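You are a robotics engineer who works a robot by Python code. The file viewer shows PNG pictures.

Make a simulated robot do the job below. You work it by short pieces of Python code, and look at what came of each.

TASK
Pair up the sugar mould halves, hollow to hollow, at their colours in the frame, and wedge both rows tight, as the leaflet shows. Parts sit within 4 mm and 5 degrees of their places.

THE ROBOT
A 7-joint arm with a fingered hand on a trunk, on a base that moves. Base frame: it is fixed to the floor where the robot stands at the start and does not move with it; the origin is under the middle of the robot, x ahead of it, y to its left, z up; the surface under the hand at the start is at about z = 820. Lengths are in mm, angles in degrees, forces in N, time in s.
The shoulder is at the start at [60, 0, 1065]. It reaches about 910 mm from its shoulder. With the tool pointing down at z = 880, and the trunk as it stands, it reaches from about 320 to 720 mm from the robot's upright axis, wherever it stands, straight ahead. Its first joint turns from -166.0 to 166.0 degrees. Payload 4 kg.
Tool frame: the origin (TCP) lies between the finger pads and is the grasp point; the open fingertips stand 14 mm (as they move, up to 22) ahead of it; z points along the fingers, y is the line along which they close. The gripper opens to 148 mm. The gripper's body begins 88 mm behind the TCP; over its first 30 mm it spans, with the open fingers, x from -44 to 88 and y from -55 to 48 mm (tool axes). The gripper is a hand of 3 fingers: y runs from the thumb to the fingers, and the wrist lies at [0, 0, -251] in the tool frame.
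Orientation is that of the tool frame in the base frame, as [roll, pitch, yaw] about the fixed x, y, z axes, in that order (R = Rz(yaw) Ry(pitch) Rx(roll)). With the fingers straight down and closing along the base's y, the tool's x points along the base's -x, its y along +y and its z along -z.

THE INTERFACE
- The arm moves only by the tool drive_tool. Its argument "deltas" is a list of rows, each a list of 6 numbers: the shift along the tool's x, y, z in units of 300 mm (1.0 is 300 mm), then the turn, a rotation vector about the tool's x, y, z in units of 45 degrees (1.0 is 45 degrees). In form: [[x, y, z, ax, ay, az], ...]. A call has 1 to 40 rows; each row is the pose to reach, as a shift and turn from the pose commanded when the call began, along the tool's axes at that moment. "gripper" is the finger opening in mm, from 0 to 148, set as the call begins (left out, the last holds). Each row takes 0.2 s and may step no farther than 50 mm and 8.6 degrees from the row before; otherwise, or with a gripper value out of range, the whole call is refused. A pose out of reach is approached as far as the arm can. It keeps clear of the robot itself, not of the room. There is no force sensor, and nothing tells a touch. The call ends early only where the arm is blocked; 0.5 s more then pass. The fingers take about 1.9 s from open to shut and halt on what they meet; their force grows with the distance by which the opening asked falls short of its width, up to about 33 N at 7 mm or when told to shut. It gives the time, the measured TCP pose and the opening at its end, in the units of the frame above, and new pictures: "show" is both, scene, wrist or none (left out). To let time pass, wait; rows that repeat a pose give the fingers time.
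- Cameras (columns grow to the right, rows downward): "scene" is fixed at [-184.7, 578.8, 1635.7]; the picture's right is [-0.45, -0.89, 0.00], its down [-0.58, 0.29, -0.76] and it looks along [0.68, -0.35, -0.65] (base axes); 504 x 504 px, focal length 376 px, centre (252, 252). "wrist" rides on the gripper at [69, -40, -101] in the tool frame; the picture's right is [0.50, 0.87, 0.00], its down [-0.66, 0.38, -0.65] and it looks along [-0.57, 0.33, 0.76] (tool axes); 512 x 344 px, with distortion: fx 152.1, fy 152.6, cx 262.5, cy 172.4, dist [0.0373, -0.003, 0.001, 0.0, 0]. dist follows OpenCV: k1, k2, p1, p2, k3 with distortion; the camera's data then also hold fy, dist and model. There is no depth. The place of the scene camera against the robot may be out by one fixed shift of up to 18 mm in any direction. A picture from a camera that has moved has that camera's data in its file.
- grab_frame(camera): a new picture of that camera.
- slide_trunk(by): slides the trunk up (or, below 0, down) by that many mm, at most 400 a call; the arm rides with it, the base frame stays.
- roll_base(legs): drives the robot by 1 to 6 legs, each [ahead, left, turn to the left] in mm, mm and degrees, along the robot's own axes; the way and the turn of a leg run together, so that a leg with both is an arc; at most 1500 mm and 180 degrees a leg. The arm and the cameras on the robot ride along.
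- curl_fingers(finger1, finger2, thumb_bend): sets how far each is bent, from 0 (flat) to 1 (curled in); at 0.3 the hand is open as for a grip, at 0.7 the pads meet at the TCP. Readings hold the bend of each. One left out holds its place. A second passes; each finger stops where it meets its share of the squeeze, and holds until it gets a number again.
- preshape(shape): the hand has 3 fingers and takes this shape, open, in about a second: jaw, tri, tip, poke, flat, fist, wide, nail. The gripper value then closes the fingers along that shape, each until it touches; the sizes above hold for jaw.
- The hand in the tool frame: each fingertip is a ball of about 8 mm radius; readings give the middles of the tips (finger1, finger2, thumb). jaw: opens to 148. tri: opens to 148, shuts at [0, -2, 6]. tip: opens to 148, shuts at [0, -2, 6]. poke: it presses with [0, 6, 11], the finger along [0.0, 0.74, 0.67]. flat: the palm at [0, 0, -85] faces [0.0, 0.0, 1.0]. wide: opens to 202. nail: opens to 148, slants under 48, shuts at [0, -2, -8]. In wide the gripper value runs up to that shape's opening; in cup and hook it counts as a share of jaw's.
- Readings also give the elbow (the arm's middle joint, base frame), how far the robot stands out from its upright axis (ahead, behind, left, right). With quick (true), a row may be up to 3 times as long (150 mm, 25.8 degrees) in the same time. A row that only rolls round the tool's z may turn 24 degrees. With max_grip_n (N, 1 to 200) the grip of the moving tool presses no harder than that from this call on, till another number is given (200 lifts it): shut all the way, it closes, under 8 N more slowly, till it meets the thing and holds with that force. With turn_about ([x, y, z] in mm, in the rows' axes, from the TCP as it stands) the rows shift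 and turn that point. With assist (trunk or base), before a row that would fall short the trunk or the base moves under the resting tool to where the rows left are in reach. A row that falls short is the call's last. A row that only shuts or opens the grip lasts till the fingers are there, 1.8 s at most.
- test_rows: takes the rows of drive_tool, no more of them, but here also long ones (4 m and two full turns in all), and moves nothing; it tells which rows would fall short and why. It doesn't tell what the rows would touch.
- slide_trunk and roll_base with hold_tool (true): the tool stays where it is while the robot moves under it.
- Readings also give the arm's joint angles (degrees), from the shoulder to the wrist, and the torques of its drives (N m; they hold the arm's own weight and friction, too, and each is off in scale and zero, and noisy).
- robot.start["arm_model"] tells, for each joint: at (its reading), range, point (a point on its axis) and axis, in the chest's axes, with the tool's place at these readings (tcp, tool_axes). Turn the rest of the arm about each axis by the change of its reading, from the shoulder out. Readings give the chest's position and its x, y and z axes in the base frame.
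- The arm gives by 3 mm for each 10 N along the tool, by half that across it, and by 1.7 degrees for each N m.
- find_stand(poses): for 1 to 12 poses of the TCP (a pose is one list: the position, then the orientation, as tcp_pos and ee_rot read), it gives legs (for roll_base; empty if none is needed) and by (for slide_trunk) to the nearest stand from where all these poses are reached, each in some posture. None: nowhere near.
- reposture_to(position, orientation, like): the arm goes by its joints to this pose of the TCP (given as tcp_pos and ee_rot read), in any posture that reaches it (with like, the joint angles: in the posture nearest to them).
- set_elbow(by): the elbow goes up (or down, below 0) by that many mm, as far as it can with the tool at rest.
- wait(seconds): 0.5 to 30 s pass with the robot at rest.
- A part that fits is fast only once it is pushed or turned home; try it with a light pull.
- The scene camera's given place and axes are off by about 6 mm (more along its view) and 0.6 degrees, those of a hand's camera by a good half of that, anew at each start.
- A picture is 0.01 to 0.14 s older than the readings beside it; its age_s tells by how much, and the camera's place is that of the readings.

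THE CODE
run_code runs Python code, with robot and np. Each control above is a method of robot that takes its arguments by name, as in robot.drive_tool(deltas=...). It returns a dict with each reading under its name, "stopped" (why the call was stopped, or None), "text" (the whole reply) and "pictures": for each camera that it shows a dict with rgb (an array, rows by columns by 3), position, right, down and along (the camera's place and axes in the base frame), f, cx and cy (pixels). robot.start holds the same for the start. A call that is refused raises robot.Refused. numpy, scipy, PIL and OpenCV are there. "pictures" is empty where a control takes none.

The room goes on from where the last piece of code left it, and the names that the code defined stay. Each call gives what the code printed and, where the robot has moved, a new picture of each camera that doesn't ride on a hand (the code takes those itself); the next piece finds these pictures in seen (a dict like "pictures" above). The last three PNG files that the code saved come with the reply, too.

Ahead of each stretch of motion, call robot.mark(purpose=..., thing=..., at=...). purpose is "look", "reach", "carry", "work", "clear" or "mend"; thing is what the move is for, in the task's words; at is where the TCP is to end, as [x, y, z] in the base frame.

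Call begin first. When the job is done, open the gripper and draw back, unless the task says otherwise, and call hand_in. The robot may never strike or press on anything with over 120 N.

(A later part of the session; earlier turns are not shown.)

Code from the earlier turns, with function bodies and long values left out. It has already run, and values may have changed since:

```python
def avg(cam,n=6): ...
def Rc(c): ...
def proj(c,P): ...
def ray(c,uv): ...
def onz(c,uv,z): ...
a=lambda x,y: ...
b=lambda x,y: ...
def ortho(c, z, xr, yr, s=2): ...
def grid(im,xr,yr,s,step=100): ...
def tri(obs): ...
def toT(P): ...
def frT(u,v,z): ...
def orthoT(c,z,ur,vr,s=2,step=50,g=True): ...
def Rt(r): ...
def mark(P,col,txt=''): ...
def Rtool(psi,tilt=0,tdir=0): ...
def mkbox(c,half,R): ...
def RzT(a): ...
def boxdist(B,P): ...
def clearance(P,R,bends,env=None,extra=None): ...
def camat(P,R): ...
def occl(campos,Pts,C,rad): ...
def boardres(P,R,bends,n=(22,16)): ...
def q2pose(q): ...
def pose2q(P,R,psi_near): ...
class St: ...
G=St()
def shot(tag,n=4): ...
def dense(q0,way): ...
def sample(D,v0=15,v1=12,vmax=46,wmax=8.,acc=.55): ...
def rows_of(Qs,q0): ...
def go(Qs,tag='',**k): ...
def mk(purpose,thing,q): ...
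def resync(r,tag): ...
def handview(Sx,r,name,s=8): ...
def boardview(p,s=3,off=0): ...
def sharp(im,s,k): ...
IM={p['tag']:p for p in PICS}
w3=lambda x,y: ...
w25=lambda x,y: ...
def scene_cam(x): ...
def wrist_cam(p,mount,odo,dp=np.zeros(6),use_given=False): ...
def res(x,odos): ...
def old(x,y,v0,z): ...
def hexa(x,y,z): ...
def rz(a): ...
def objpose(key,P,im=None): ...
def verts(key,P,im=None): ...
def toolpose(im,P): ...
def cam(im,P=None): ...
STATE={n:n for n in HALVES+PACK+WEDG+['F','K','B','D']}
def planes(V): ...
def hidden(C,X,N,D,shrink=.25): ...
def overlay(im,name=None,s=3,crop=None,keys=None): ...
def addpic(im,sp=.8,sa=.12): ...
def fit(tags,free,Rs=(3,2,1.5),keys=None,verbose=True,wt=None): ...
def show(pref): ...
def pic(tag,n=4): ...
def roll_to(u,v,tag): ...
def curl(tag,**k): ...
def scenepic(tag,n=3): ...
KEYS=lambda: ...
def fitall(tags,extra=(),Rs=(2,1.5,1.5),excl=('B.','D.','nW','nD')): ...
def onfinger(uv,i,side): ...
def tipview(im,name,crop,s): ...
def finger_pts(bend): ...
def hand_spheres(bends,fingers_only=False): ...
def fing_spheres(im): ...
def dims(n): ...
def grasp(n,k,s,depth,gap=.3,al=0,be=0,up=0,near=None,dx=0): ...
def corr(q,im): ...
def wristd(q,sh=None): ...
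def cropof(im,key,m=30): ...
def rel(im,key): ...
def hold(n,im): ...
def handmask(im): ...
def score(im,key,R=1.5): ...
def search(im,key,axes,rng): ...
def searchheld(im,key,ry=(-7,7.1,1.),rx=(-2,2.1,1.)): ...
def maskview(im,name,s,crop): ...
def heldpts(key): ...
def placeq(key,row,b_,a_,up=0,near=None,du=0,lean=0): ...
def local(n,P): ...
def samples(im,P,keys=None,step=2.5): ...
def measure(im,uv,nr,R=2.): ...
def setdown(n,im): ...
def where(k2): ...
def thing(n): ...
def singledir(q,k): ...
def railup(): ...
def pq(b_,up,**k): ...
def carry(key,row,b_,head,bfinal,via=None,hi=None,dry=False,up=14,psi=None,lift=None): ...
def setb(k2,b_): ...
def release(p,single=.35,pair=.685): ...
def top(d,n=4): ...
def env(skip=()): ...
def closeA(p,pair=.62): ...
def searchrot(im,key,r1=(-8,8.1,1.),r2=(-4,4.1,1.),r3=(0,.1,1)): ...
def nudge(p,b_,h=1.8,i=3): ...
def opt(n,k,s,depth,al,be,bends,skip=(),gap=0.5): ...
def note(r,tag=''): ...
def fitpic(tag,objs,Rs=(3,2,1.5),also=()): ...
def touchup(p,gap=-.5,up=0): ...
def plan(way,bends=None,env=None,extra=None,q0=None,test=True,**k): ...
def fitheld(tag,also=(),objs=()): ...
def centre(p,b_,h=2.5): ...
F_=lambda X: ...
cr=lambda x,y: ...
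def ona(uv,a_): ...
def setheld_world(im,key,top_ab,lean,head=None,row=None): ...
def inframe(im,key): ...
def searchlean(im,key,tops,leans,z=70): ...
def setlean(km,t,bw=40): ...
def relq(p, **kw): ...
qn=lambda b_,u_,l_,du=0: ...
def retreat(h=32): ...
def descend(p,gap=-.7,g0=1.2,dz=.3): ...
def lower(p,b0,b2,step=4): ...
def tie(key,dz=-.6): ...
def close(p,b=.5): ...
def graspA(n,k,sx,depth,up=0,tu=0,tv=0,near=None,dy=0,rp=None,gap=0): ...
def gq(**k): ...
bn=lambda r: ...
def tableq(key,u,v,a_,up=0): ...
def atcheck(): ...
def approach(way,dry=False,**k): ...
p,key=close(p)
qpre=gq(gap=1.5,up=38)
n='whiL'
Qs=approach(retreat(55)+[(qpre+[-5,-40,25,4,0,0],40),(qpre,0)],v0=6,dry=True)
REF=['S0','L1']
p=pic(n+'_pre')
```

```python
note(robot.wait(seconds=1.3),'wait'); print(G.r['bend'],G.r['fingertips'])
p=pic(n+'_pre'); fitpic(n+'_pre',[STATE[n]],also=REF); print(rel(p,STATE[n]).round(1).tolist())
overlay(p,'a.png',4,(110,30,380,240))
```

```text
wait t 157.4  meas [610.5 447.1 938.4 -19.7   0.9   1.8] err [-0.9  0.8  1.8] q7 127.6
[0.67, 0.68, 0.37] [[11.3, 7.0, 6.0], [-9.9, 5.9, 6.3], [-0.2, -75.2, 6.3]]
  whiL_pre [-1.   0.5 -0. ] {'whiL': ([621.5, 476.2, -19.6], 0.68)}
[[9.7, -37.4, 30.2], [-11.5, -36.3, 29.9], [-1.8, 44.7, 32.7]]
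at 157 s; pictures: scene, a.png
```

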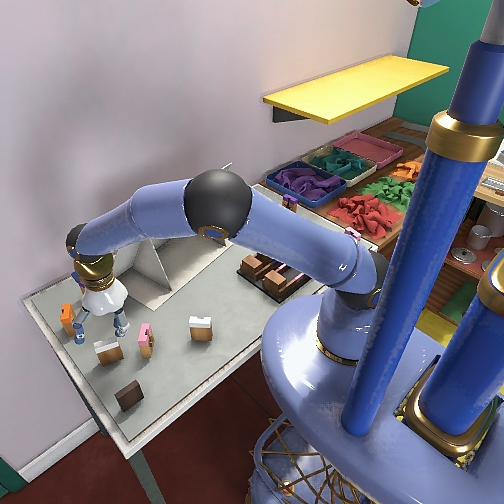

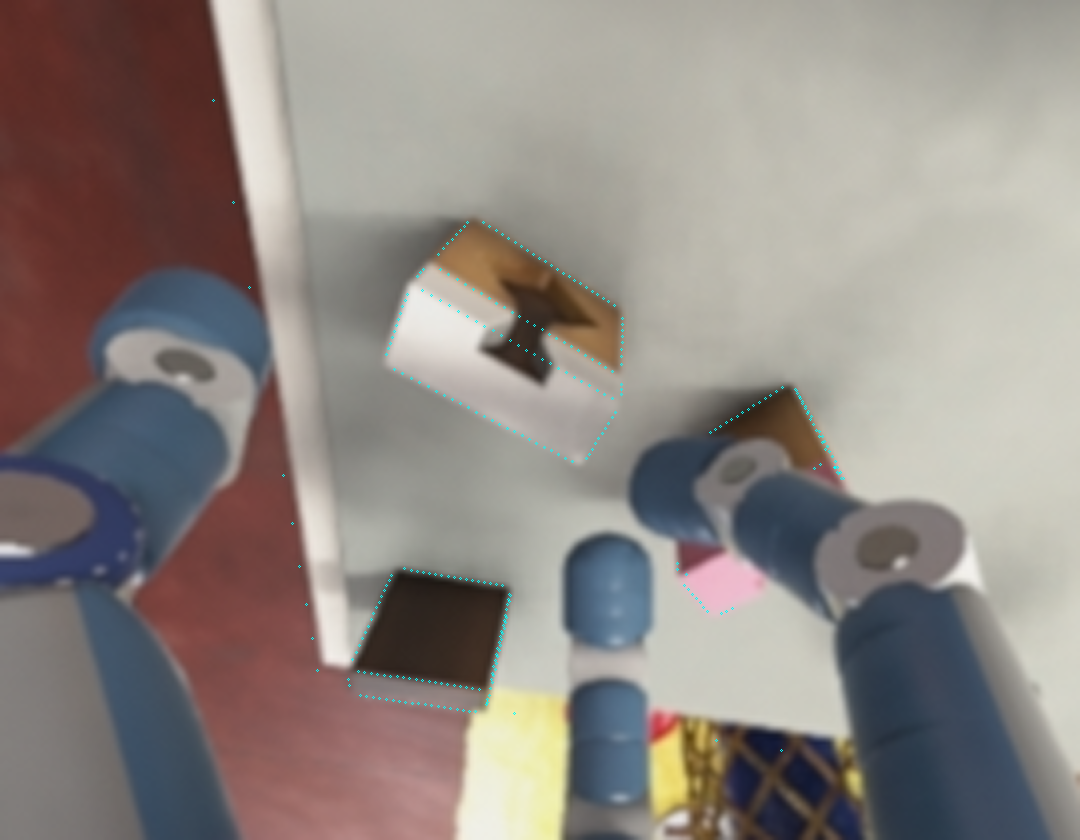

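```python
p,r=descend(p)
assert G.ok
p,key=close(p,.53)
overlay(p,'b.png',4,(110,30,380,240))
p,bt=carry(key,-1,25,90,10,hi=995,psi=90)
assert G.sc>.35
p,bt=centre(p,16)
print(top(clearance(*q2pose(pq(10.5,0)),G.r['bend'],env())))
overlay(p,'a.png',4,(110,30,380,240))
```

```text
4 rows; clear {'whiL': 2.0, 'pnkL': 17.8, 'table': 50.9, 'pakN': 86.4, 'oraL': 104.7} board 110 wall 273
whiL down t 158.4  meas [614.9 446.5 899.2 -19.7   0.4   1.9] err [ 0.8 -0.1  2.1] q7 125.5
  whiL_at [-1.4 -0.3 -0.4] {'whiL': ([621.5, 476.2, -19.7], 0.73)}
[[12.6, -36.1, -9.3], [-7.6, -36.2, -9.7], [2.1, 44.9, -6.9]]
ok False
Traceback (most recent call last):
  File "code78", line 3, in <module>
    assert G.ok
           ^^^^
AssertionError
at 158 s; pictures: scene
```

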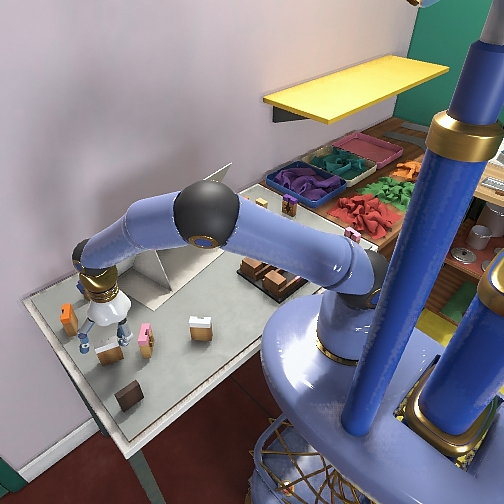

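```python
p,key=close(p,.55)
overlay(p,'b.png',4,(110,30,380,240))
print(G.r['bend'])
```

```text
close t 159.6  meas [614.4 447.2 899.4 -19.8   0.5   2. ] err [0.3 0.5 2.3] q7 125.5
  bend [0.69, 0.68, 0.49] tips [[6.7, 6.6, 7.1], [-7.0, 6.5, 7.6], [-0.3, -56.2, 7.9]] open 48.5
search 0.61 (np.float64(-4.0), np.float64(0.0))
  whiL_held [-0.6 -0.6  0. ] {'whiL@h': ([-2.1, -25.8, -2.9, 1.5, 0.2, -0.0], 0.73)}
[[  8.7 -32.3 -10.3]
 [ -5.  -32.2 -10.7]
 [  1.7  30.5 -10.5]]
bottom [621.4 473.5 833.3] lean [-0.8 -1.5]
[0.69, 0.68, 0.49]
at 160 s; pictures: scene, b.png
```

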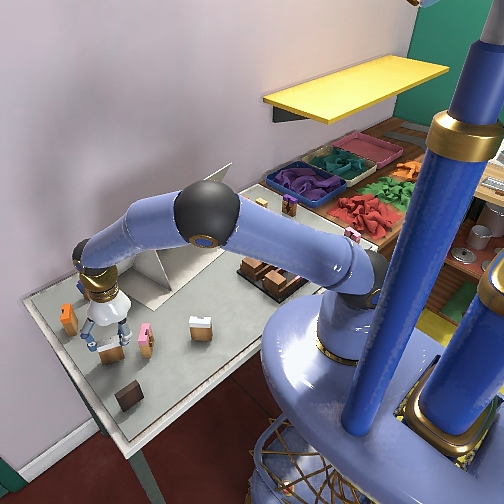

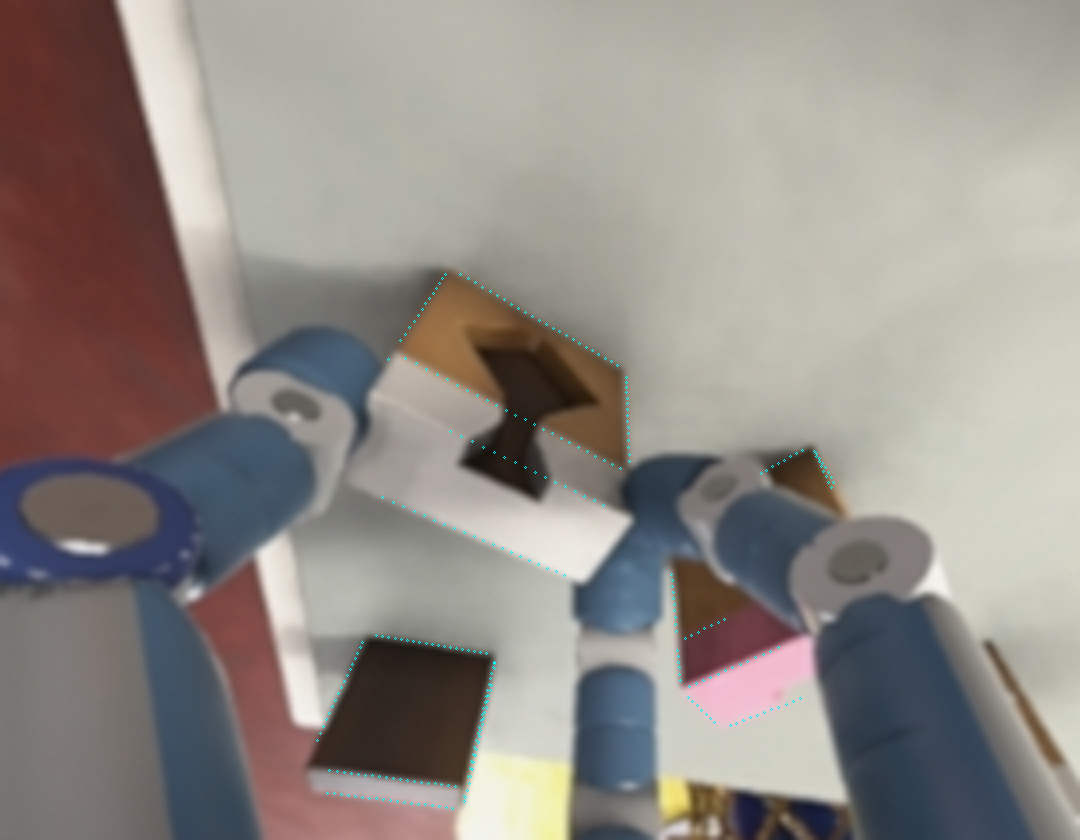

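```python
p,bt=carry(key,-1,25,90,10,hi=995,psi=90)
assert G.sc>.35
p,bt=centre(p,16)
print(top(clearance(*q2pose(pq(10.5,0)),G.r['bend'],env())),rel(p,key).round(1).tolist())
overlay(p,'a.png',4,(110,30,380,240))
```

```text
[ 522.3 -157.9  952.4   90.2   -0.4   -0.4]
19 rows; clear {'table': 4.6, 'F8': 11.7, 'F3': 11.9, 'F1': 14.5, 'pnkL': 21.5} board 46 wall 273
whiL carry t 163.9  meas [ 522.4 -158.6  949.4   90.3   -0.5   -0.3] err [-0.4 -0.5 -0.6] q7 -57.3
  whiL_over [ 1.9 -0.1 -0.4] {'whiL@h': ([-2.0, -25.5, -2.0, 1.9, 1.3, 0.1], 0.51)}
whiL@h bottom [ 1.5 25.  37.7] top [  2.1  23.7 107.7] heading 90.0 lean -1.1
whiL centre t 164.7  meas [ 519.7 -167.9  944.8   90.3    0.2   -1.5] err [-1.  -2.1  1.9] q7 -58.4
  whiL_over2 [ 2.   0.4 -0.4] {'whiL@h': ([-2.0, -25.6, -2.1, 1.8, 1.3, -0.0], 0.62)}
whiL@h bottom [-0.2 14.9 33. ] top [ -0.5  14.8 103. ] heading 90.2 lean -0.1
{'F1': 4.5, 'F13': 20.2, 'redF': 23.0, 'yelR': 23.2} [[8.5, -32.2, -9.5], [-5.2, -32.1, -9.6], [1.5, 30.6, -9.9]]
at 165 s; pictures: scene, a.png
```

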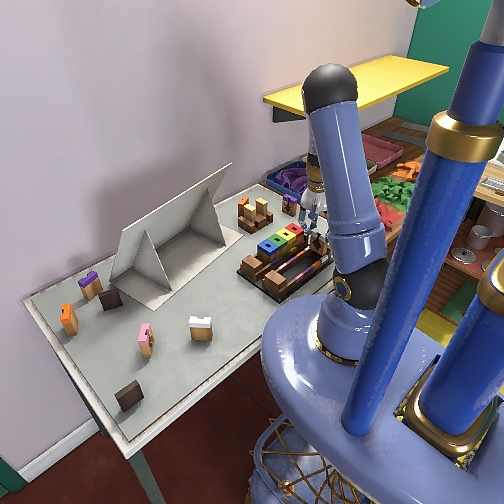

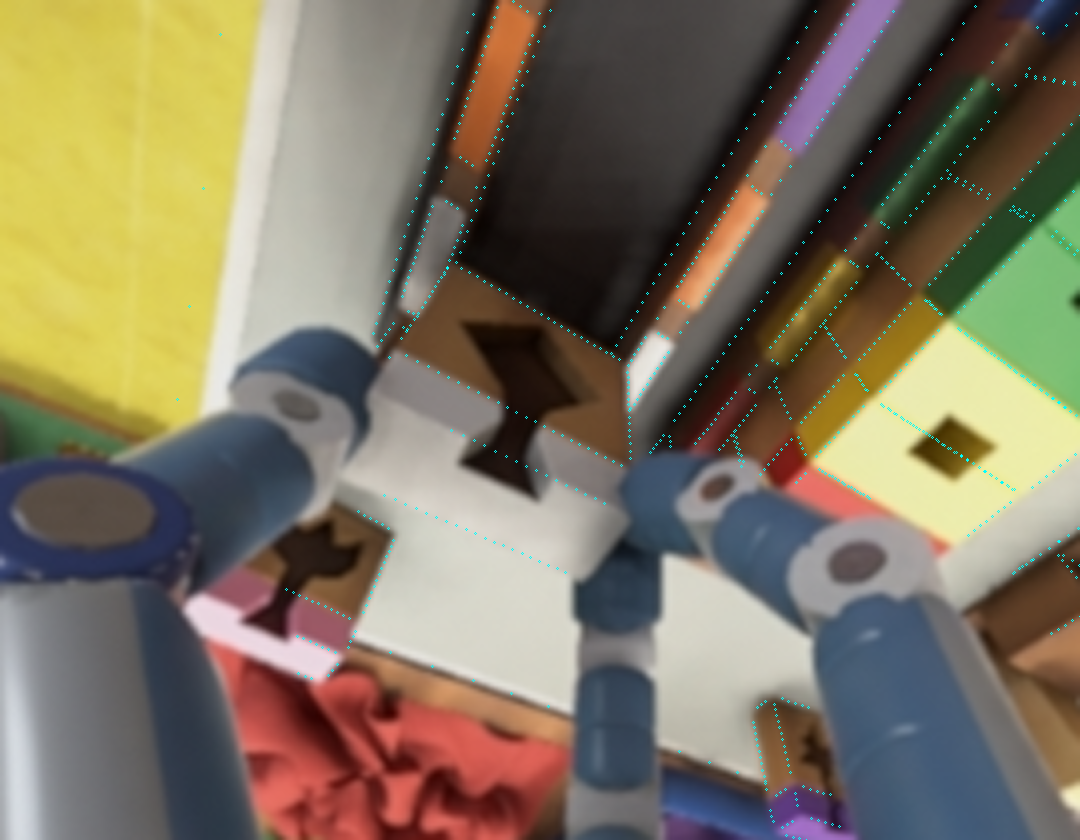

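```python
p,bt=lower(p,15,10.2)
assert G.ok
p=release(p,single=.38,pair=.675); overlay(p,'b.png',4,(110,30,380,240))
REF=['S0','standL']
G.job=dict(n='whiN',k=2,s=-1,depth=11,al=2,be=0,dx=-.3)
qpre=gq(gap=1,up=32); print(qpre)
p=approach(retreat(50)+[(qpre+[0,-25,30,-4,0,0],35),(qpre,0)],v0=6)
p,r=descend(p,gap=-1.3,g0=.7)
overlay(p,'a.png',4,(110,30,380,240))
```

```text
whiL lower t 166.5  meas [ 521.4 -169.8  911.7   90.4    0.2   -1.5] err [0.2 0.7 1.6] q7 -61.2
  whiL_down [ 1.3 -0.8 -0.6] {'whiL@h': ([-2.1, -25.8, -2.1, 1.0, 1.1, -0.3], 0.38)}
whiL@h bottom [ 1.1 11.7 -0.4] top [ 0.  11.9 69.6] heading 90.5 lean 0.1
ok True
open t 167.4  meas [ 521.3 -170.   911.5   90.3    0.2   -1.5] err [0.1 0.5 1.4] q7 -61.2
  bend [0.67, 0.67, 0.38] tips [[10.6, 7.4, 6.3], [-11.2, 7.8, 6.8], [0.4, -72.2, 6.1]] open 65.8
fit {'whiL_rel': (892, 0.27)}
{'whiL': [-0.7, 11.9, 89.7]} [[12.7, -33.8, -9.3], [-9.1, -34.4, -9.2], [1.8, 45.7, -8.8]]
[541.  297.5 929.1 132.6  -1.5  -1.4]
15 rows; clear {'whiL': -0.4, 'F1': 6.6, 'whiN': 16.0, 'F13': 20.5, 'yelR': 21.2} board 135 wall 391
whiN pre t 170.9  meas [540.6 298.3 928.3 132.4  -1.6  -1.7] err [-0.4  0.8 -0.8] q7 -17.9
  whiN_pre [0.6 0.3 1. ] {'whiN': ([518.2, 276.3, -47.7], 0.71)}
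[[-13.1, 38.5, 21.8], [10.1, 38.9, 21.5], [-1.0, -38.4, 23.8]]
3 rows; clear {'whiN': 0.6, 'table': 51.0, 'pnkL': 65.4, 'gusset': 107.1, 'board': 132.9} board 133 wall 391
whiN down t 171.8  meas [538.1 296.4 898.  132.4  -1.4  -1. ] err [-0.9  1.4  0.8] q7 -19.9
  whiN_at [0.1 0.3 1. ] {'whiN': ([518.2, 276.4, -47.7], 0.69)}
[[-13.7, 35.2, -8.3], [9.5, 35.5, -8.8], [-1.7, -41.8, -7.1]]
ok True
at 172 s; pictures: scene, b.png, a.png
```

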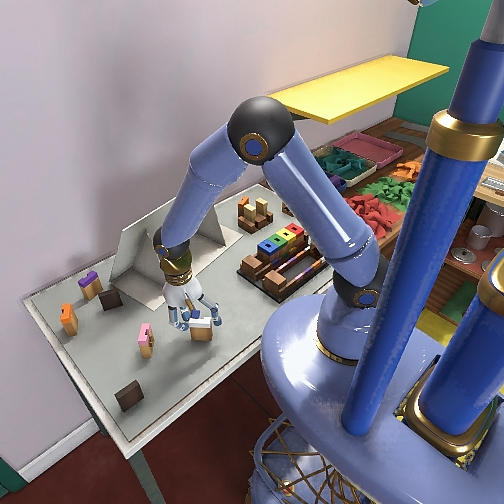

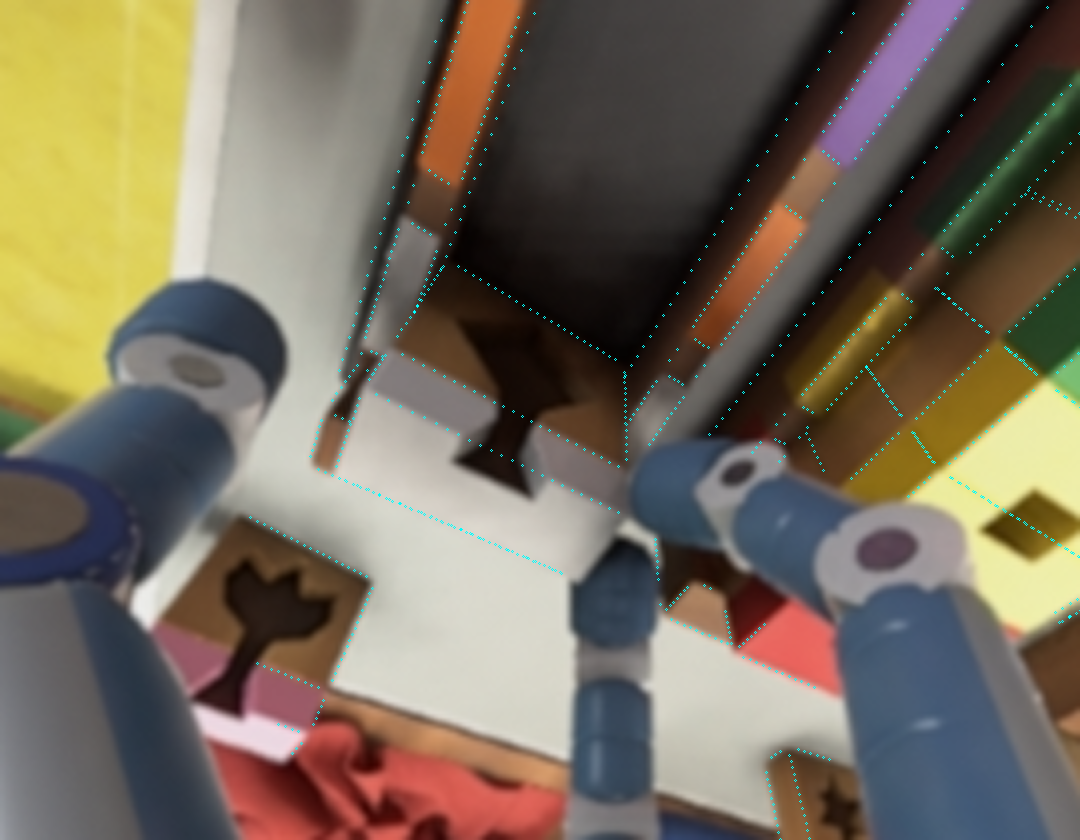

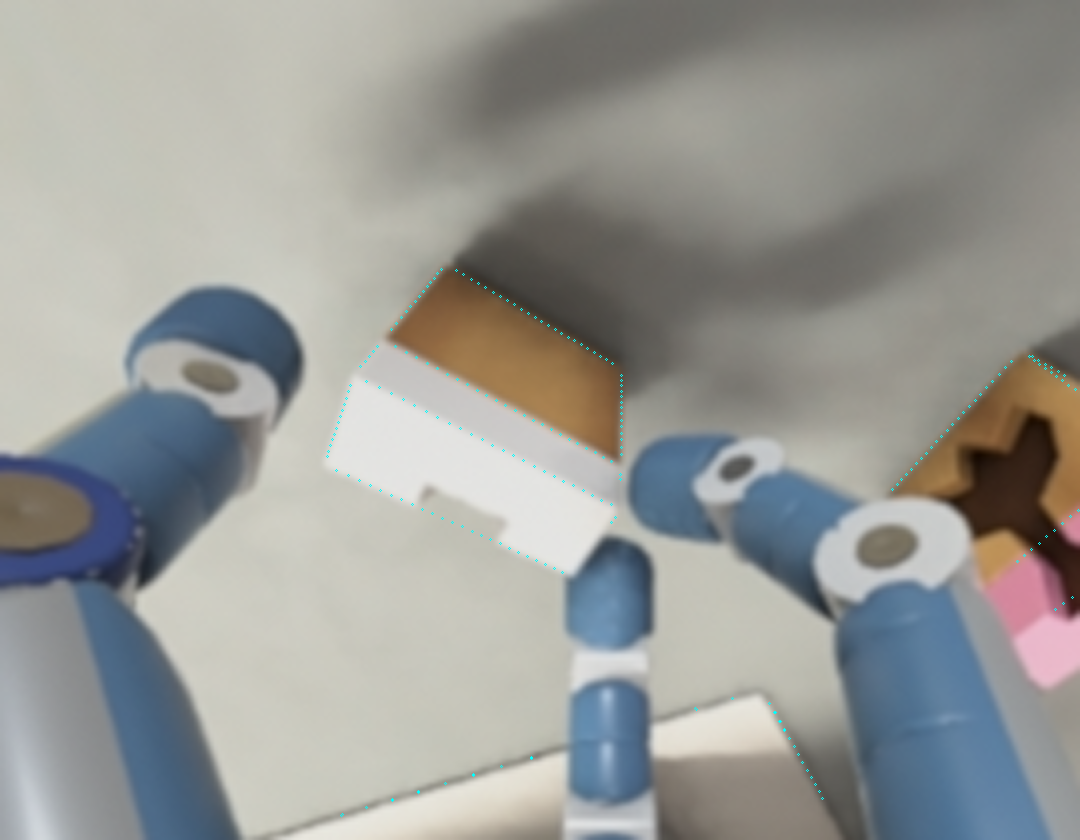

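```python
p,key=close(p,.55)
p,bt=carry(key,-1,47,-90,30,hi=975,psi=90)
assert G.sc>.35
p,bt=centre(p,37.5)
overlay(p,'b.png',4,(110,30,380,240))
assert abs(bt[0])<1.3 and G.sc>.35
p,bt=lower(p,37,29.8)
if G.ok: p=release(p,single=.38,pair=.675)
overlay(p,'a.png',4,(110,30,380,240))
```

```text
close t 172.8  meas [537.4 295.4 900.1 132.4  -1.4  -1. ] err [-1.6  0.5  2.9] q7 -19.9
  bend [0.68, 0.68, 0.48] tips [[8.6, 6.6, 7.8], [-8.1, 6.9, 6.9], [-0.3, -56.0, 7.9]] open 48.4
search 0.66 (np.float64(3.0), np.float64(0.0))
  whiN_held [ 0.3  1.1 -0.1] {'whiN@h': ([-1.1, -25.4, -2.6, 0.8, -0.4, 0.9], 0.78)}
[[-10.4  31.7 -10.8]
 [  6.3  32.3 -10.1]
 [ -0.4 -30.7 -10. ]]
bottom [519.7 277.4 833.3] lean [0.3 0.9]
[ 521.9 -136.4  952.5   91.2   -0.9    0.7]
14 rows; clear {'table': 4.5, 'F8': 11.2, 'F3': 11.4, 'whiL': 13.3, 'F2': 16.0} board 134 wall 393
whiN carry t 176.1  meas [ 521.  -138.3  949.5   91.    -0.9    0.7] err [-1.8 -0.5 -0.2] q7 -57.4
  whiN_over [1.7 0.8 0.1] {'whiN@h': ([-2.1, -25.9, -1.8, 0.8, -0.0, 1.3], 0.7)}
whiN@h bottom [ 0.5 44.9 38.1] top [  0.4  44.4 108.1] heading -90.6 lean -0.4
whiN centre t 176.9  meas [ 522.2 -143.1  944.3   91.5   -0.7   -0. ] err [-0.2  1.4  2.3] q7 -58.3
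  whiN_over2 [ 1.5  0.1 -1.6] {'whiN@h': ([-2.2, -26.0, -1.8, 0.7, 0.1, 1.4], 0.73)}
whiN@h bottom [ 1.4 38.4 31.3] top [  1.2  38.7 101.3] heading -90.2 lean 0.2
whiN nudge t 177.4  meas [ 521.2 -143.9  942.1   91.5   -1.1    0.4] err [0.  1.7 1.8] q7 -58.6
  whiN_over3 [ 0.3 -0.2 -0.4] {'whiN@h': ([-2.2, -26.2, -1.8, 0.6, 0.1, 1.5], 0.73)}
whiN@h bottom [-1.3 38.1 30.4] top [ -1.2  37.9 100.4] heading -90.3 lean -0.1
Traceback (most recent call last):
  File "code82", line 7, in <module>
    assert abs(bt[0])<1.3 and G.sc>.35
           ^^^^^^^^^^^^^^^^^^^^^^^^^^^
AssertionError
at 177 s; pictures: scene, b.png
```

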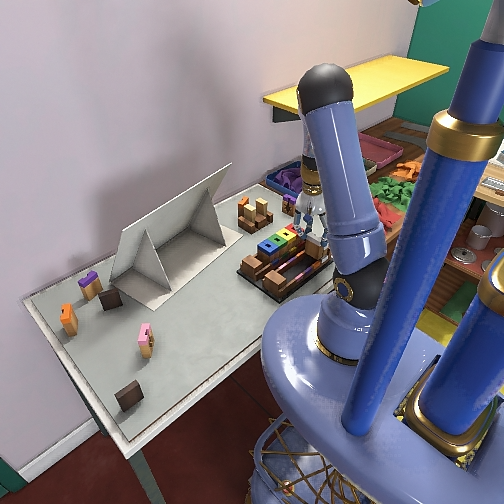

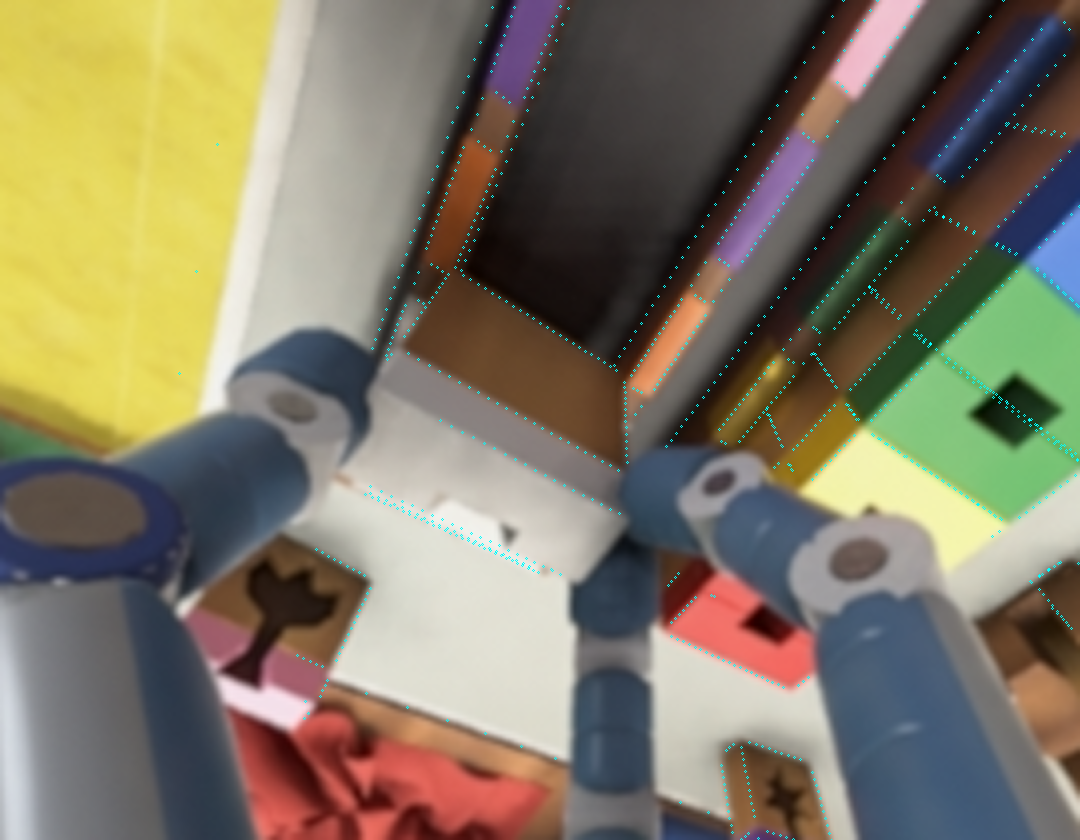

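```python
def enter(p,bt,b_,gain=.65):
    n=G.key.split('@')[0]; r=railup(); du=bt[0]*(1-gain)
    go(np.array([corr(pq(b_,min(bt[2],r+1.8),du=du),p),corr(pq(b_,r-1,du=du),p),corr(pq(b_,r-5,du=du),p)]),n+' enter'); p,bt=fitheld(n+'_in')
    G.ok=bt[2]<r-2.2 and abs(bt[0])<2 and abs(G.top[0]-bt[0])<2.2 and G.sc>.33; print('entered',G.ok); return p,bt
def lower(p,b0,b2,bt=None):
    n=G.key.split('@')[0]; r=railup(); du=0 if bt is None else bt[0]*.4
    pts=([(b0,r+.5),(b0,r-4)] if bt is None or bt[2]>r-2 else [])+[(b0,r-12),(b0-.5,8),((b0+b2)/2,4),(b2+.3,2.5),(b2,.2)]
    go(np.array([corr(pq(b_,u_,du=du),p) for b_,u_ in pts]),n+' lower'); p=pic(n+'_down'); fitpic(n+'_down',[G.key],Rs=(2.5,1.5,1.2)); bt=inframe(p,G.key)
    G.ok=abs(bt[1]-b2)<3 and bt[2]<3.5 and abs(G.lean)<3.5 and score(p,G.key)>.28; print('ok',G.ok); return p,bt
p,bt=enter(p,bt,37)
assert G.ok
p,bt=lower(p,36.5,29.8,bt)
if G.ok: p=release(p,single=.38,pair=.675)
overlay(p,'a.png',4,(110,30,380,240))
for k,s,dp,al,be in ((2,1,12,0,16),(2,1,9,-4,13),(2,1,10,-2,15)): opt('oraL',k,s,dp,al,be,[.675,.675,.37])
for k,s,dp,al,be in ((2,-1,12,2,3),(2,-1,12,2,6)): opt('oraR',k,s,dp,al,be,[.675,.675,.37])
for k,s,dp,al,be in ((2,1,9,-4,-6),(2,1,10,-2,-9),(2,1,10,0,-12)): opt('purR',k,s,dp,al,be,[.675,.675,.37])
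```

```text
whiN enter t 178.3  meas [ 521.8 -145.3  934.5   92.    -1.1    0.5] err [-0.1  1.2  1.7] q7 -59.8
  whiN_in [ 0.8  0.1 -0.3] {'whiN@h': ([-2.3, -26.1, -1.8, 0.8, 0.2, 1.6], 0.73)}
whiN@h bottom [-0.1 36.6 22.9] top [ 0.1 36.3 92.9] heading -89.9 lean -0.3
entered True
whiN lower t 179.8  meas [ 520.9 -152.   911.    91.8   -0.8   -0. ] err [-0.9  1.   0.8] q7 -62.4
  whiN_down [1.8 0.2 0.4] {'whiN@h': ([-2.0, -26.4, -1.7, 0.4, 0.7, 1.3], 0.5)}
whiN@h bottom [ 0.4 30.4 -0.1] top [-0.1 29.8 69.9] heading -89.8 lean -0.4
ok True
open t 181.0  meas [ 521.5 -152.4  910.6   92.    -0.8   -0. ] err [-0.3  0.6  0.4] q7 -62.5
  bend [0.67, 0.67, 0.39] tips [[10.7, 6.9, 6.7], [-11.0, 7.2, 5.8], [-0.3, -69.6, 6.2]] open 63.7
fit {'whiN_rel': (991, 0.23)}
{'whiL': [-0.8, 10.5, 90.2], 'whiN': [-0.8, 30.9, -90.1]} [[-11.2, 33.6, -9.1], [10.4, 34.6, -8.2], [2.4, -42.5, -7.6]]
oraL 2 1 12 0 16 [806. 487. 896.  62.   8.  14.] 648.0 {'pakF': 31.3, 'purL': 33.3, 'table': 47.0}
oraL 2 1 9 -4 13 [806. 488. 899.  61.  10.  10.] 650.4 {'pakF': 36.9, 'purL': 37.5, 'table': 48.0}
oraL 2 1 10 -2 15 [806. 488. 898.  62.   9.  12.] 647.2 {'pakF': 34.0, 'purL': 35.4, 'table': 49.2}
oraR 2 -1 12 2 3 [ 828. -147.  896.  202.    4.   -1.] 645.0 {'wdgL': -8.4, 'board': 10.9, 'K1': 16.2}
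oraR 2 -1 12 2 6 [ 827. -147.  896.  202.    6.    0.] 635.3 {'wdgL': -9.6, 'board': 13.0, 'K1': 15.7}
purR 2 1 9 -4 -6 [ 764. -306.  899.   94.    4.   -6.] 651.9 {'wdgR': 42.5, 'table': 47.9, 'K0': 58.0}
purR 2 1 10 -2 -9 [ 764. -306.  898.   94.    3.   -9.] 650.4 {'wdgR': 39.0, 'table': 49.5, 'K0': 56.4}
purR 2 1 10 0 -12 [ 764. -305.  898.   94.    1.  -12.] 649.4 {'wdgR': 36.1, 'table': 49.7, 'K0': 54.2}
at 181 s; pictures: scene, a.png
```

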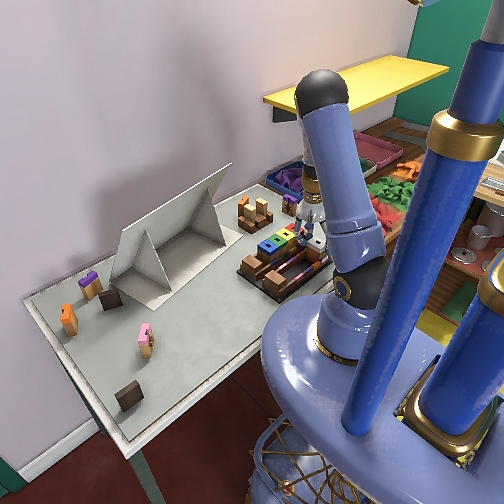

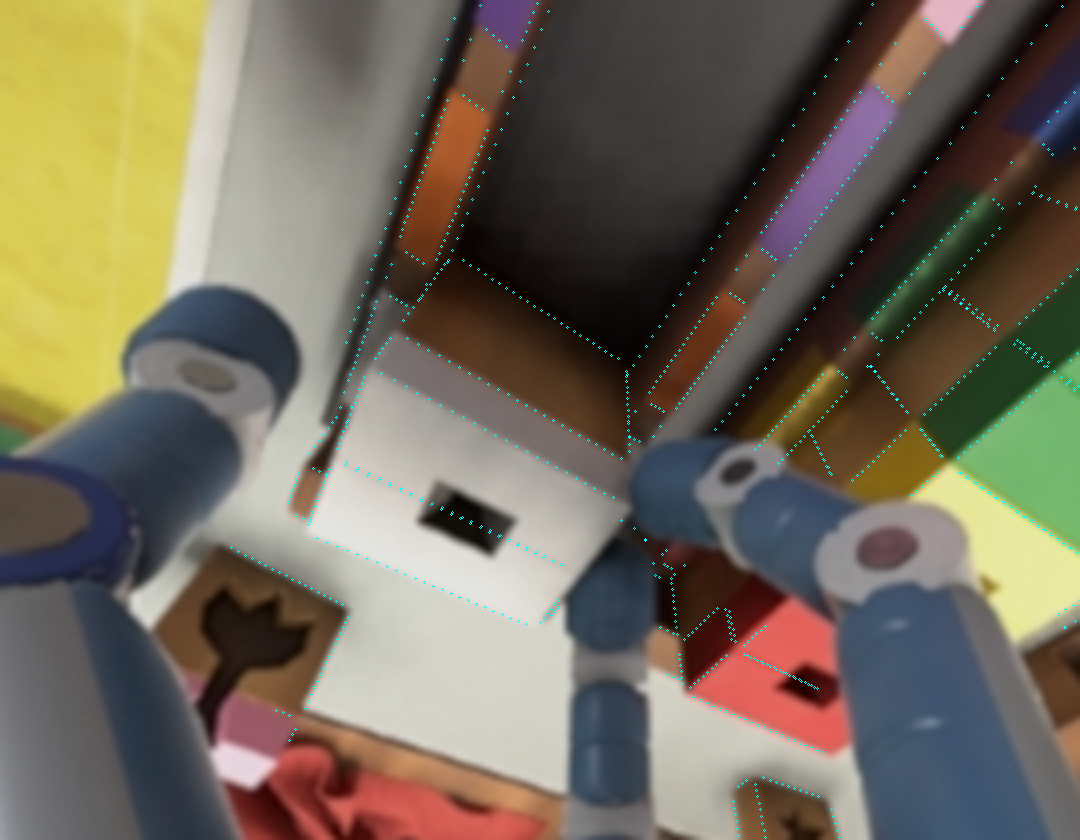

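```python
fit(['redF_pre','redF_at','R0','S0'],[n+'.'+c for n in ('oraR','wdgL','wdgR','purR') for c in 'uva'],Rs=(1.5,1.2),keys=set(IM['redF_pre']['state'].values())-{'B','D'},verbose=False); show(['oraR.','wdg','purR.'])
for k,s,dp,al,be in ((2,1,9,-6,10),(2,1,8,-8,8),(2,1,10,-3,14),(2,1,8,-10,6)): opt('oraR',k,s,dp,al,be,[.675,.675,.38])
for k,s,dp,al,be in ((2,-1,12,2,10),(2,-1,14,5,8)): opt('oraL',k,s,dp,al,be,[.675,.675,.38])
```

```text
oraR.u=839.4(0.1) oraR.v=-175.2(0.1) oraR.a=21.8(0.4) purR.u=733.8(0.5) purR.v=-308.5(0.4) purR.a=93.7(1.4) wdgL.u=774.1(0.2) wdgL.v=-144.2(0.1) wdgL.a=89.5(0.7) wdgR.u=773.4(0.5) wdgR.v=-201.1(0.4) wdgR.a=89.1(1.7)
oraR 2 1 9 -6 10 [ 850. -203.  898.   21.   11.   -2.] 654.6 {'wdgL': 14.2, 'K2': 18.2, 'K1': 20.6}
oraR 2 1 8 -8 8 [ 850. -203.  899.   21.   10.   -5.] 654.0 {'wdgL': 14.8, 'K2': 17.0, 'K1': 19.7}
oraR 2 1 10 -3 14 [ 849. -204.  898.   21.   14.    2.] 653.2 {'wdgL': 12.7, 'K2': 19.9, 'K1': 22.2}
oraR 2 1 8 -10 6 [ 850. -203.  899.   21.    9.   -7.] 653.7 {'K2': 15.1, 'wdgL': 15.2, 'K1': 18.1}
oraL 2 -1 12 2 10 [753. 517. 896. 242.   6.   8.] 638.2 {'table': 48.0, 'purL': 50.6, 'board': 64.9}
oraL 2 -1 14 5 8 [753. 517. 894. 241.   8.   5.] 640.8 {'table': 46.3, 'purL': 51.5, 'pakF': 65.3}
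at 181 s; pictures: none, as the robot has not moved
```

```python
REF=['S0','R0','redF_pre']
G.job=dict(n='oraR',k=2,s=1,depth=9.5,al=-6,be=10.5,dx=0)
qpre=gq(gap=1,up=35); print(qpre,wristd(qpre))
w=retreat(60)+[(qpre+[-50,0,40,5,0,0],45),(qpre,0)]
Qs=approach(w,v0=6,dry=True); print(max(wristd(q) for q in Qs)); assert G.worst['board']>20
p=approach(w,v0=6); print(toT(G.r['elbow']))
p,r=descend(p,gap=-1.3,g0=.7)
overlay(p,'a.png',4,(110,30,380,240))
```

```text
[ 849.7 -203.7  932.9   21.2   12.    -1.7] 654.7
14 rows; clear {'whiN': 0.3, 'whiL': 0.5, 'board': 11.4, 'oraR': 12.1, 'wdgL': 13.3} board 11 wall 91
Traceback (most recent call last):
  File "code85", line 6, in <module>
    Qs=approach(w,v0=6,dry=True); print(max(wristd(q) for q in Qs)); assert G.worst['board']>20
  File "code74", line 3, in approach
    n=G.job['n']; Qs=plan(way,env=env(),**k)
                     ~~~~^^^^^^^^^^^^^^^^^^^
  File "code49", line 11, in plan
    if min(worst['board'],worst['wall'],worst['shelf'])<12: raise RuntimeError('clearance')
                                                            ^^^^^^^^^^^^^^^^^^^^^^^^^^^^^^^
RuntimeError: clearance
at 181 s; pictures: scene
```

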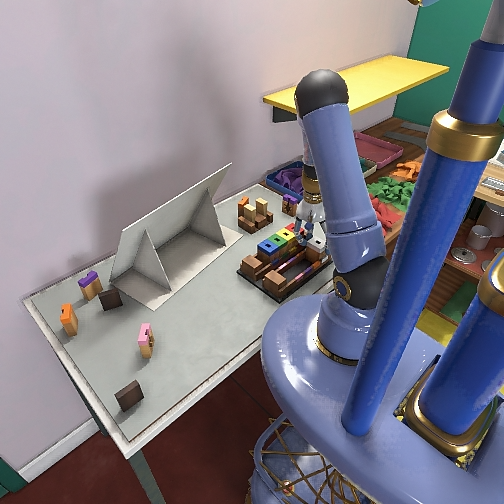

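```python
w=retreat(55)+[(np.array([700,-225,968,35,7,-1.]),60),(qpre+[-25,-12,30,0,0,0],30),(qpre,0)]
Qs=approach(w,v0=6,dry=True); print(max(wristd(q) for q in Qs)); assert G.worst['board']>20
p=approach(w,v0=6); print(toT(G.r['elbow']))
p,r=descend(p,gap=-1.3,g0=.7)
overlay(p,'a.png',4,(110,30,380,240))
```

```text
15 rows; clear {'whiN': 0.3, 'whiL': 0.5, 'oraR': 12.1, 'F1': 14.6, 'wdgL': 17.4} board 36 wall 91
654.7
15 rows; clear {'whiN': 0.3, 'whiL': 0.5, 'oraR': 12.1, 'F1': 14.6, 'wdgL': 17.4} board 36 wall 91
oraR pre t 184.5  meas [ 846.5 -202.9  935.8   21.2   11.8   -1.9] err [-3.2  0.8  2.9] q7 30.1
  oraR_pre [ 1.6  0.1 -1.2] {'oraR': ([839.3, -175.1, 21.8], 0.52)}
[[9.2, -37.0, 28.7], [-12.3, -37.3, 25.8], [-0.3, 39.1, 19.3]]
[[ 524.2  -20.4 1201.3]]
4 rows; clear {'oraR': -0.3, 'wdgL': 14.6, 'K2': 17.7, 'K1': 20.6, 'wdgR': 22.3} board 39 wall 90
oraR down t 185.7  meas [ 849.5 -202.2  898.4   21.3   12.3   -1.4] err [-0.9 -0.4  1.9] q7 29.2
  oraR_at [ 0.7  0.7 -0.5] {'oraR': ([839.3, -175.1, 21.7], 0.52)}
[[12.1, -36.3, -7.9], [-9.4, -36.6, -11.0], [2.5, 39.8, -17.0]]
ok True
at 186 s; pictures: scene, a.png
```

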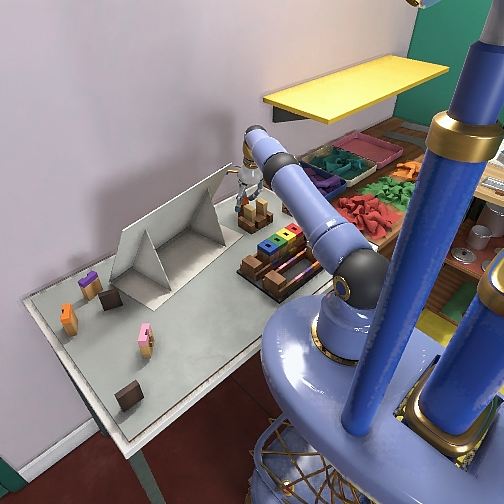

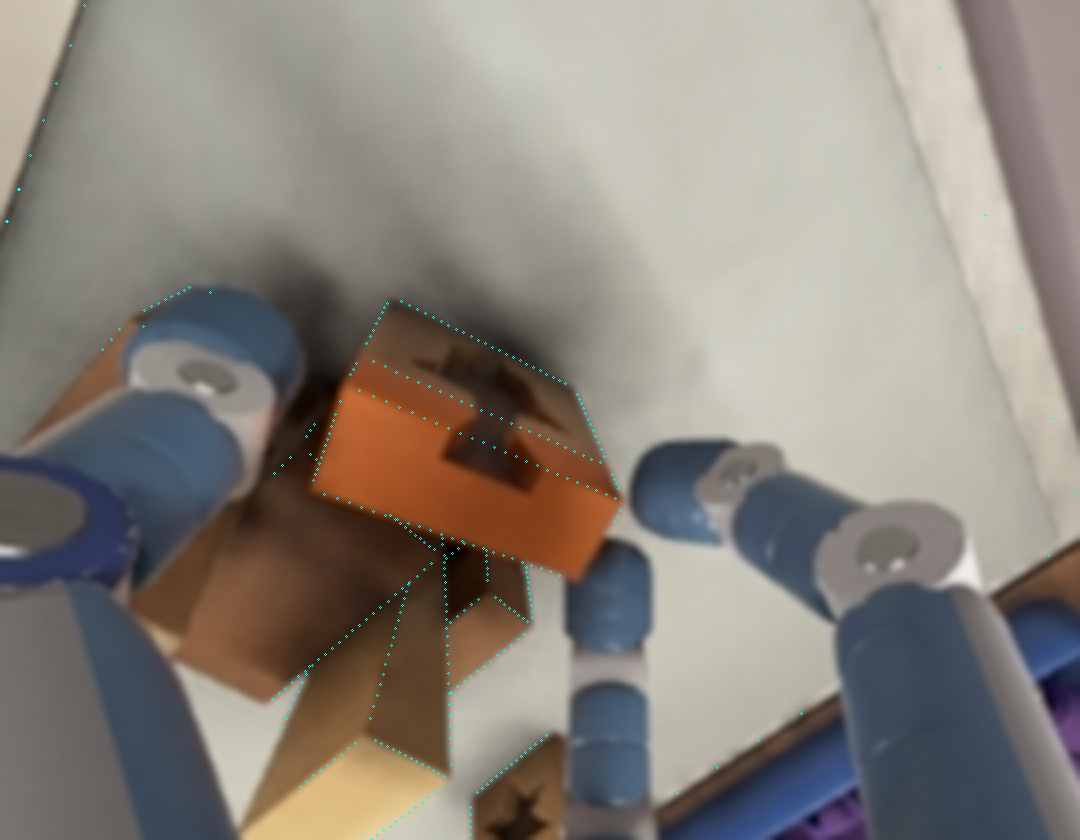

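```python
def centre(p,b_,h=3.5):
    n=G.key.split('@')[0]; q1=corr(pq(b_,railup()+8),p); q2=corr(pq(b_,railup()+h),p)
    go(np.array([G.q+(q1-G.q)*.5,q1,q2]),n+' centre'); return fitheld(n+'_over2')
def finish(p,b2,single=.38,pair=.675,crop=(110,30,380,240)):
    p,bt=centre(p,b2+6.5); assert G.sc>.33
    if abs(bt[0])>.7:
        p,bt=enter(p,bt,b2+6)
        if not G.ok: overlay(p,'a.png',4,crop); raise RuntimeError('not entered')
    p,bt=lower(p,b2+5.5,b2,bt)
    if not G.ok: overlay(p,'a.png',4,crop); raise RuntimeError('not down')
    p=release(p,single=single,pair=pair); overlay(p,'a.png',4,crop); return p
p,key=close(p,.55)
kw=dict(via=[[740,-225,1005,35,12,0]],hi=1003,psi=90,lift=np.array([-4,-4,0,0,3,-1.]))
Qs=carry(key,-1,67,90,50.5,dry=True,**kw); print(max(wristd(q) for q in Qs)); assert G.worst['board']>20 and min(G.worst['wdgL'],G.worst['wdgR'])>8
p,bt=carry(key,-1,67,90,50.5,**kw)
overlay(p,'b.png',4,(110,30,380,240))
```

```text
close t 186.8  meas [ 849.4 -202.1  898.7   21.4   12.2   -1.4] err [-0.9 -0.2  2.2] q7 29.2
  bend [0.68, 0.68, 0.48] tips [[8.4, 7.3, 7.5], [-7.3, 6.6, 7.9], [0.6, -55.3, 8.0]] open 48.7
search 0.44 (np.float64(-4.0), np.float64(0.0))
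  oraR_held [ 0.7  0.4 -0.8] {'oraR@h': ([0.0, -24.1, -6.3, 0.2, 0.3, 0.7], 0.51)}
[[ 10.6 -32.6  -8.7]
 [ -4.8 -32.1 -12. ]
 [  3.3  29.5 -17.1]]
bottom [ 840.6 -178.7  831.7] lean [-0.2 -0.4]
[ 521.1 -117.   951.8   90.4    5.9   10.5]
15 rows; clear {'table': 4.3, 'F8': 12.6, 'F3': 12.6, 'K1': 13.5, 'whiN': 13.8} board 36 wall 91
651.5
[ 521.1 -117.   951.8   90.4    5.9   10.5]
15 rows; clear {'table': 4.3, 'F8': 12.6, 'F3': 12.6, 'K1': 13.5, 'whiN': 13.8} board 36 wall 91
oraR carry t 190.3  meas [ 517.8 -116.8  950.7   90.3    6.2   10.3] err [-3.5  0.2  0.3] q7 -71.3
  oraR_over [ 0.3  0.6 -0.5] {'oraR@h': ([0.3, -23.9, -7.0, -0.1, 0.1, 0.8], 0.47)}
oraR@h bottom [-2.  67.4 41. ] top [ -2.7  67.9 111. ] heading 89.7 lean 0.4
at 190 s; pictures: scene, b.png
```

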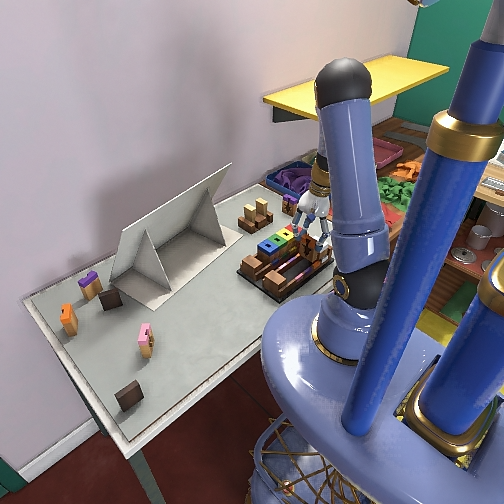

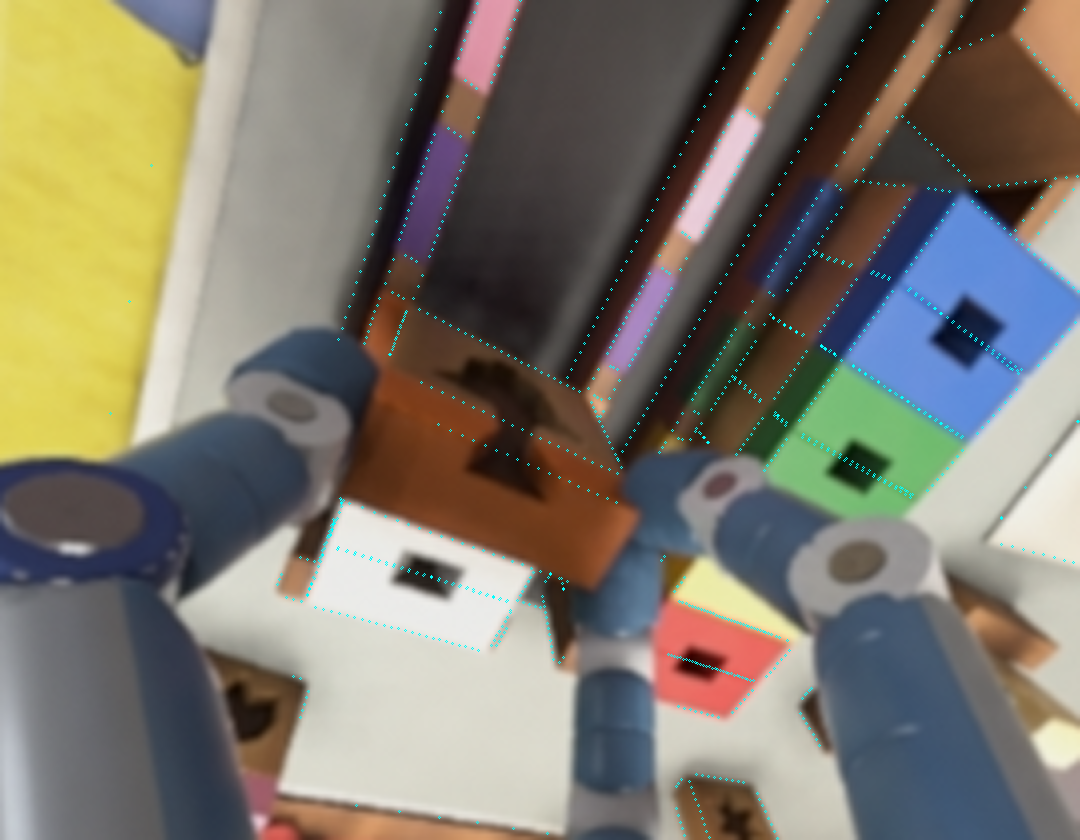

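```python
def centre(p,b_,h=3.5):
    n=G.key.split('@')[0]; du=np.clip(.3*inframe(p,G.key)[0],-.8,.8); q1=corr(pq(b_,railup()+8,du=du),p); q2=corr(pq(b_,railup()+h,du=du),p)
    go(np.array([G.q+(q1-G.q)*.5,q1,q2]),n+' centre'); return fitheld(n+'_over2')
p=finish(p,50.2)
```

```text
oraR@h bottom [-2.  67.4 41. ] top [ -2.7  67.9 111. ] heading 89.7 lean 0.4
oraR centre t 191.3  meas [ 522.8 -128.   942.5   90.3    5.8   10.6] err [-0.6 -0.   1.9] q7 -73.4
  oraR_over2 [ 1.6  0.1 -0.3] {'oraR@h': ([0.3, -24.2, -7.1, -0.4, 0.1, 0.7], 0.51)}
oraR@h bottom [ 3.6 55.6 33.1] top [  3.1  55.8 103.1] heading 89.8 lean 0.1
oraR enter t 192.1  meas [ 519.  -127.7  931.8   90.7    5.    10.7] err [-2.5 -0.3  1.6] q7 -74.2
  oraR_in [ 2.7  1.6 -0.5] {'oraR@h': ([0.3, -24.2, -7.1, -0.6, -0.0, 0.6], 0.52)}
oraR@h bottom [ 0.7 56.8 22.5] top [ 0.8 56.9 92.5] heading 90.4 lean 0.1
entered True
oraR lower t 193.4  meas [ 520.5 -134.8  909.6   90.2    5.1   10.6] err [-0.6 -0.5  1.7] q7 -76.9
  oraR_down [ 1.4  1.4 -0.5] {'oraR@h': ([0.0, -24.3, -7.1, -0.8, 0.3, 0.1], 0.34)}
oraR@h bottom [ 1.2 50.   0.3] top [ 1.  49.9 70.3] heading 90.3 lean -0.1
ok True
open t 194.7  meas [ 521.1 -132.9  909.8   90.2    5.2   10.6] err [0.  1.4 1.9] q7 -76.9
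  bend [0.67, 0.66, 0.38] tips [[11.0, 7.4, 6.7], [-11.8, 7.9, 5.8], [-0.3, -72.9, 5.3]] open 65.8
fit {'oraR_rel': (960, 0.26)}
{'whiL': [-0.8, 10.4, 90.0], 'whiN': [-0.7, 30.1, -90.2], 'oraR': [-0.8, 50.2, 89.9]} [[12.8, -34.7, -8.7], [-9.7, -35.4, -12.0], [1.9, 45.2, -16.6]]
at 195 s; pictures: scene, a.png
```

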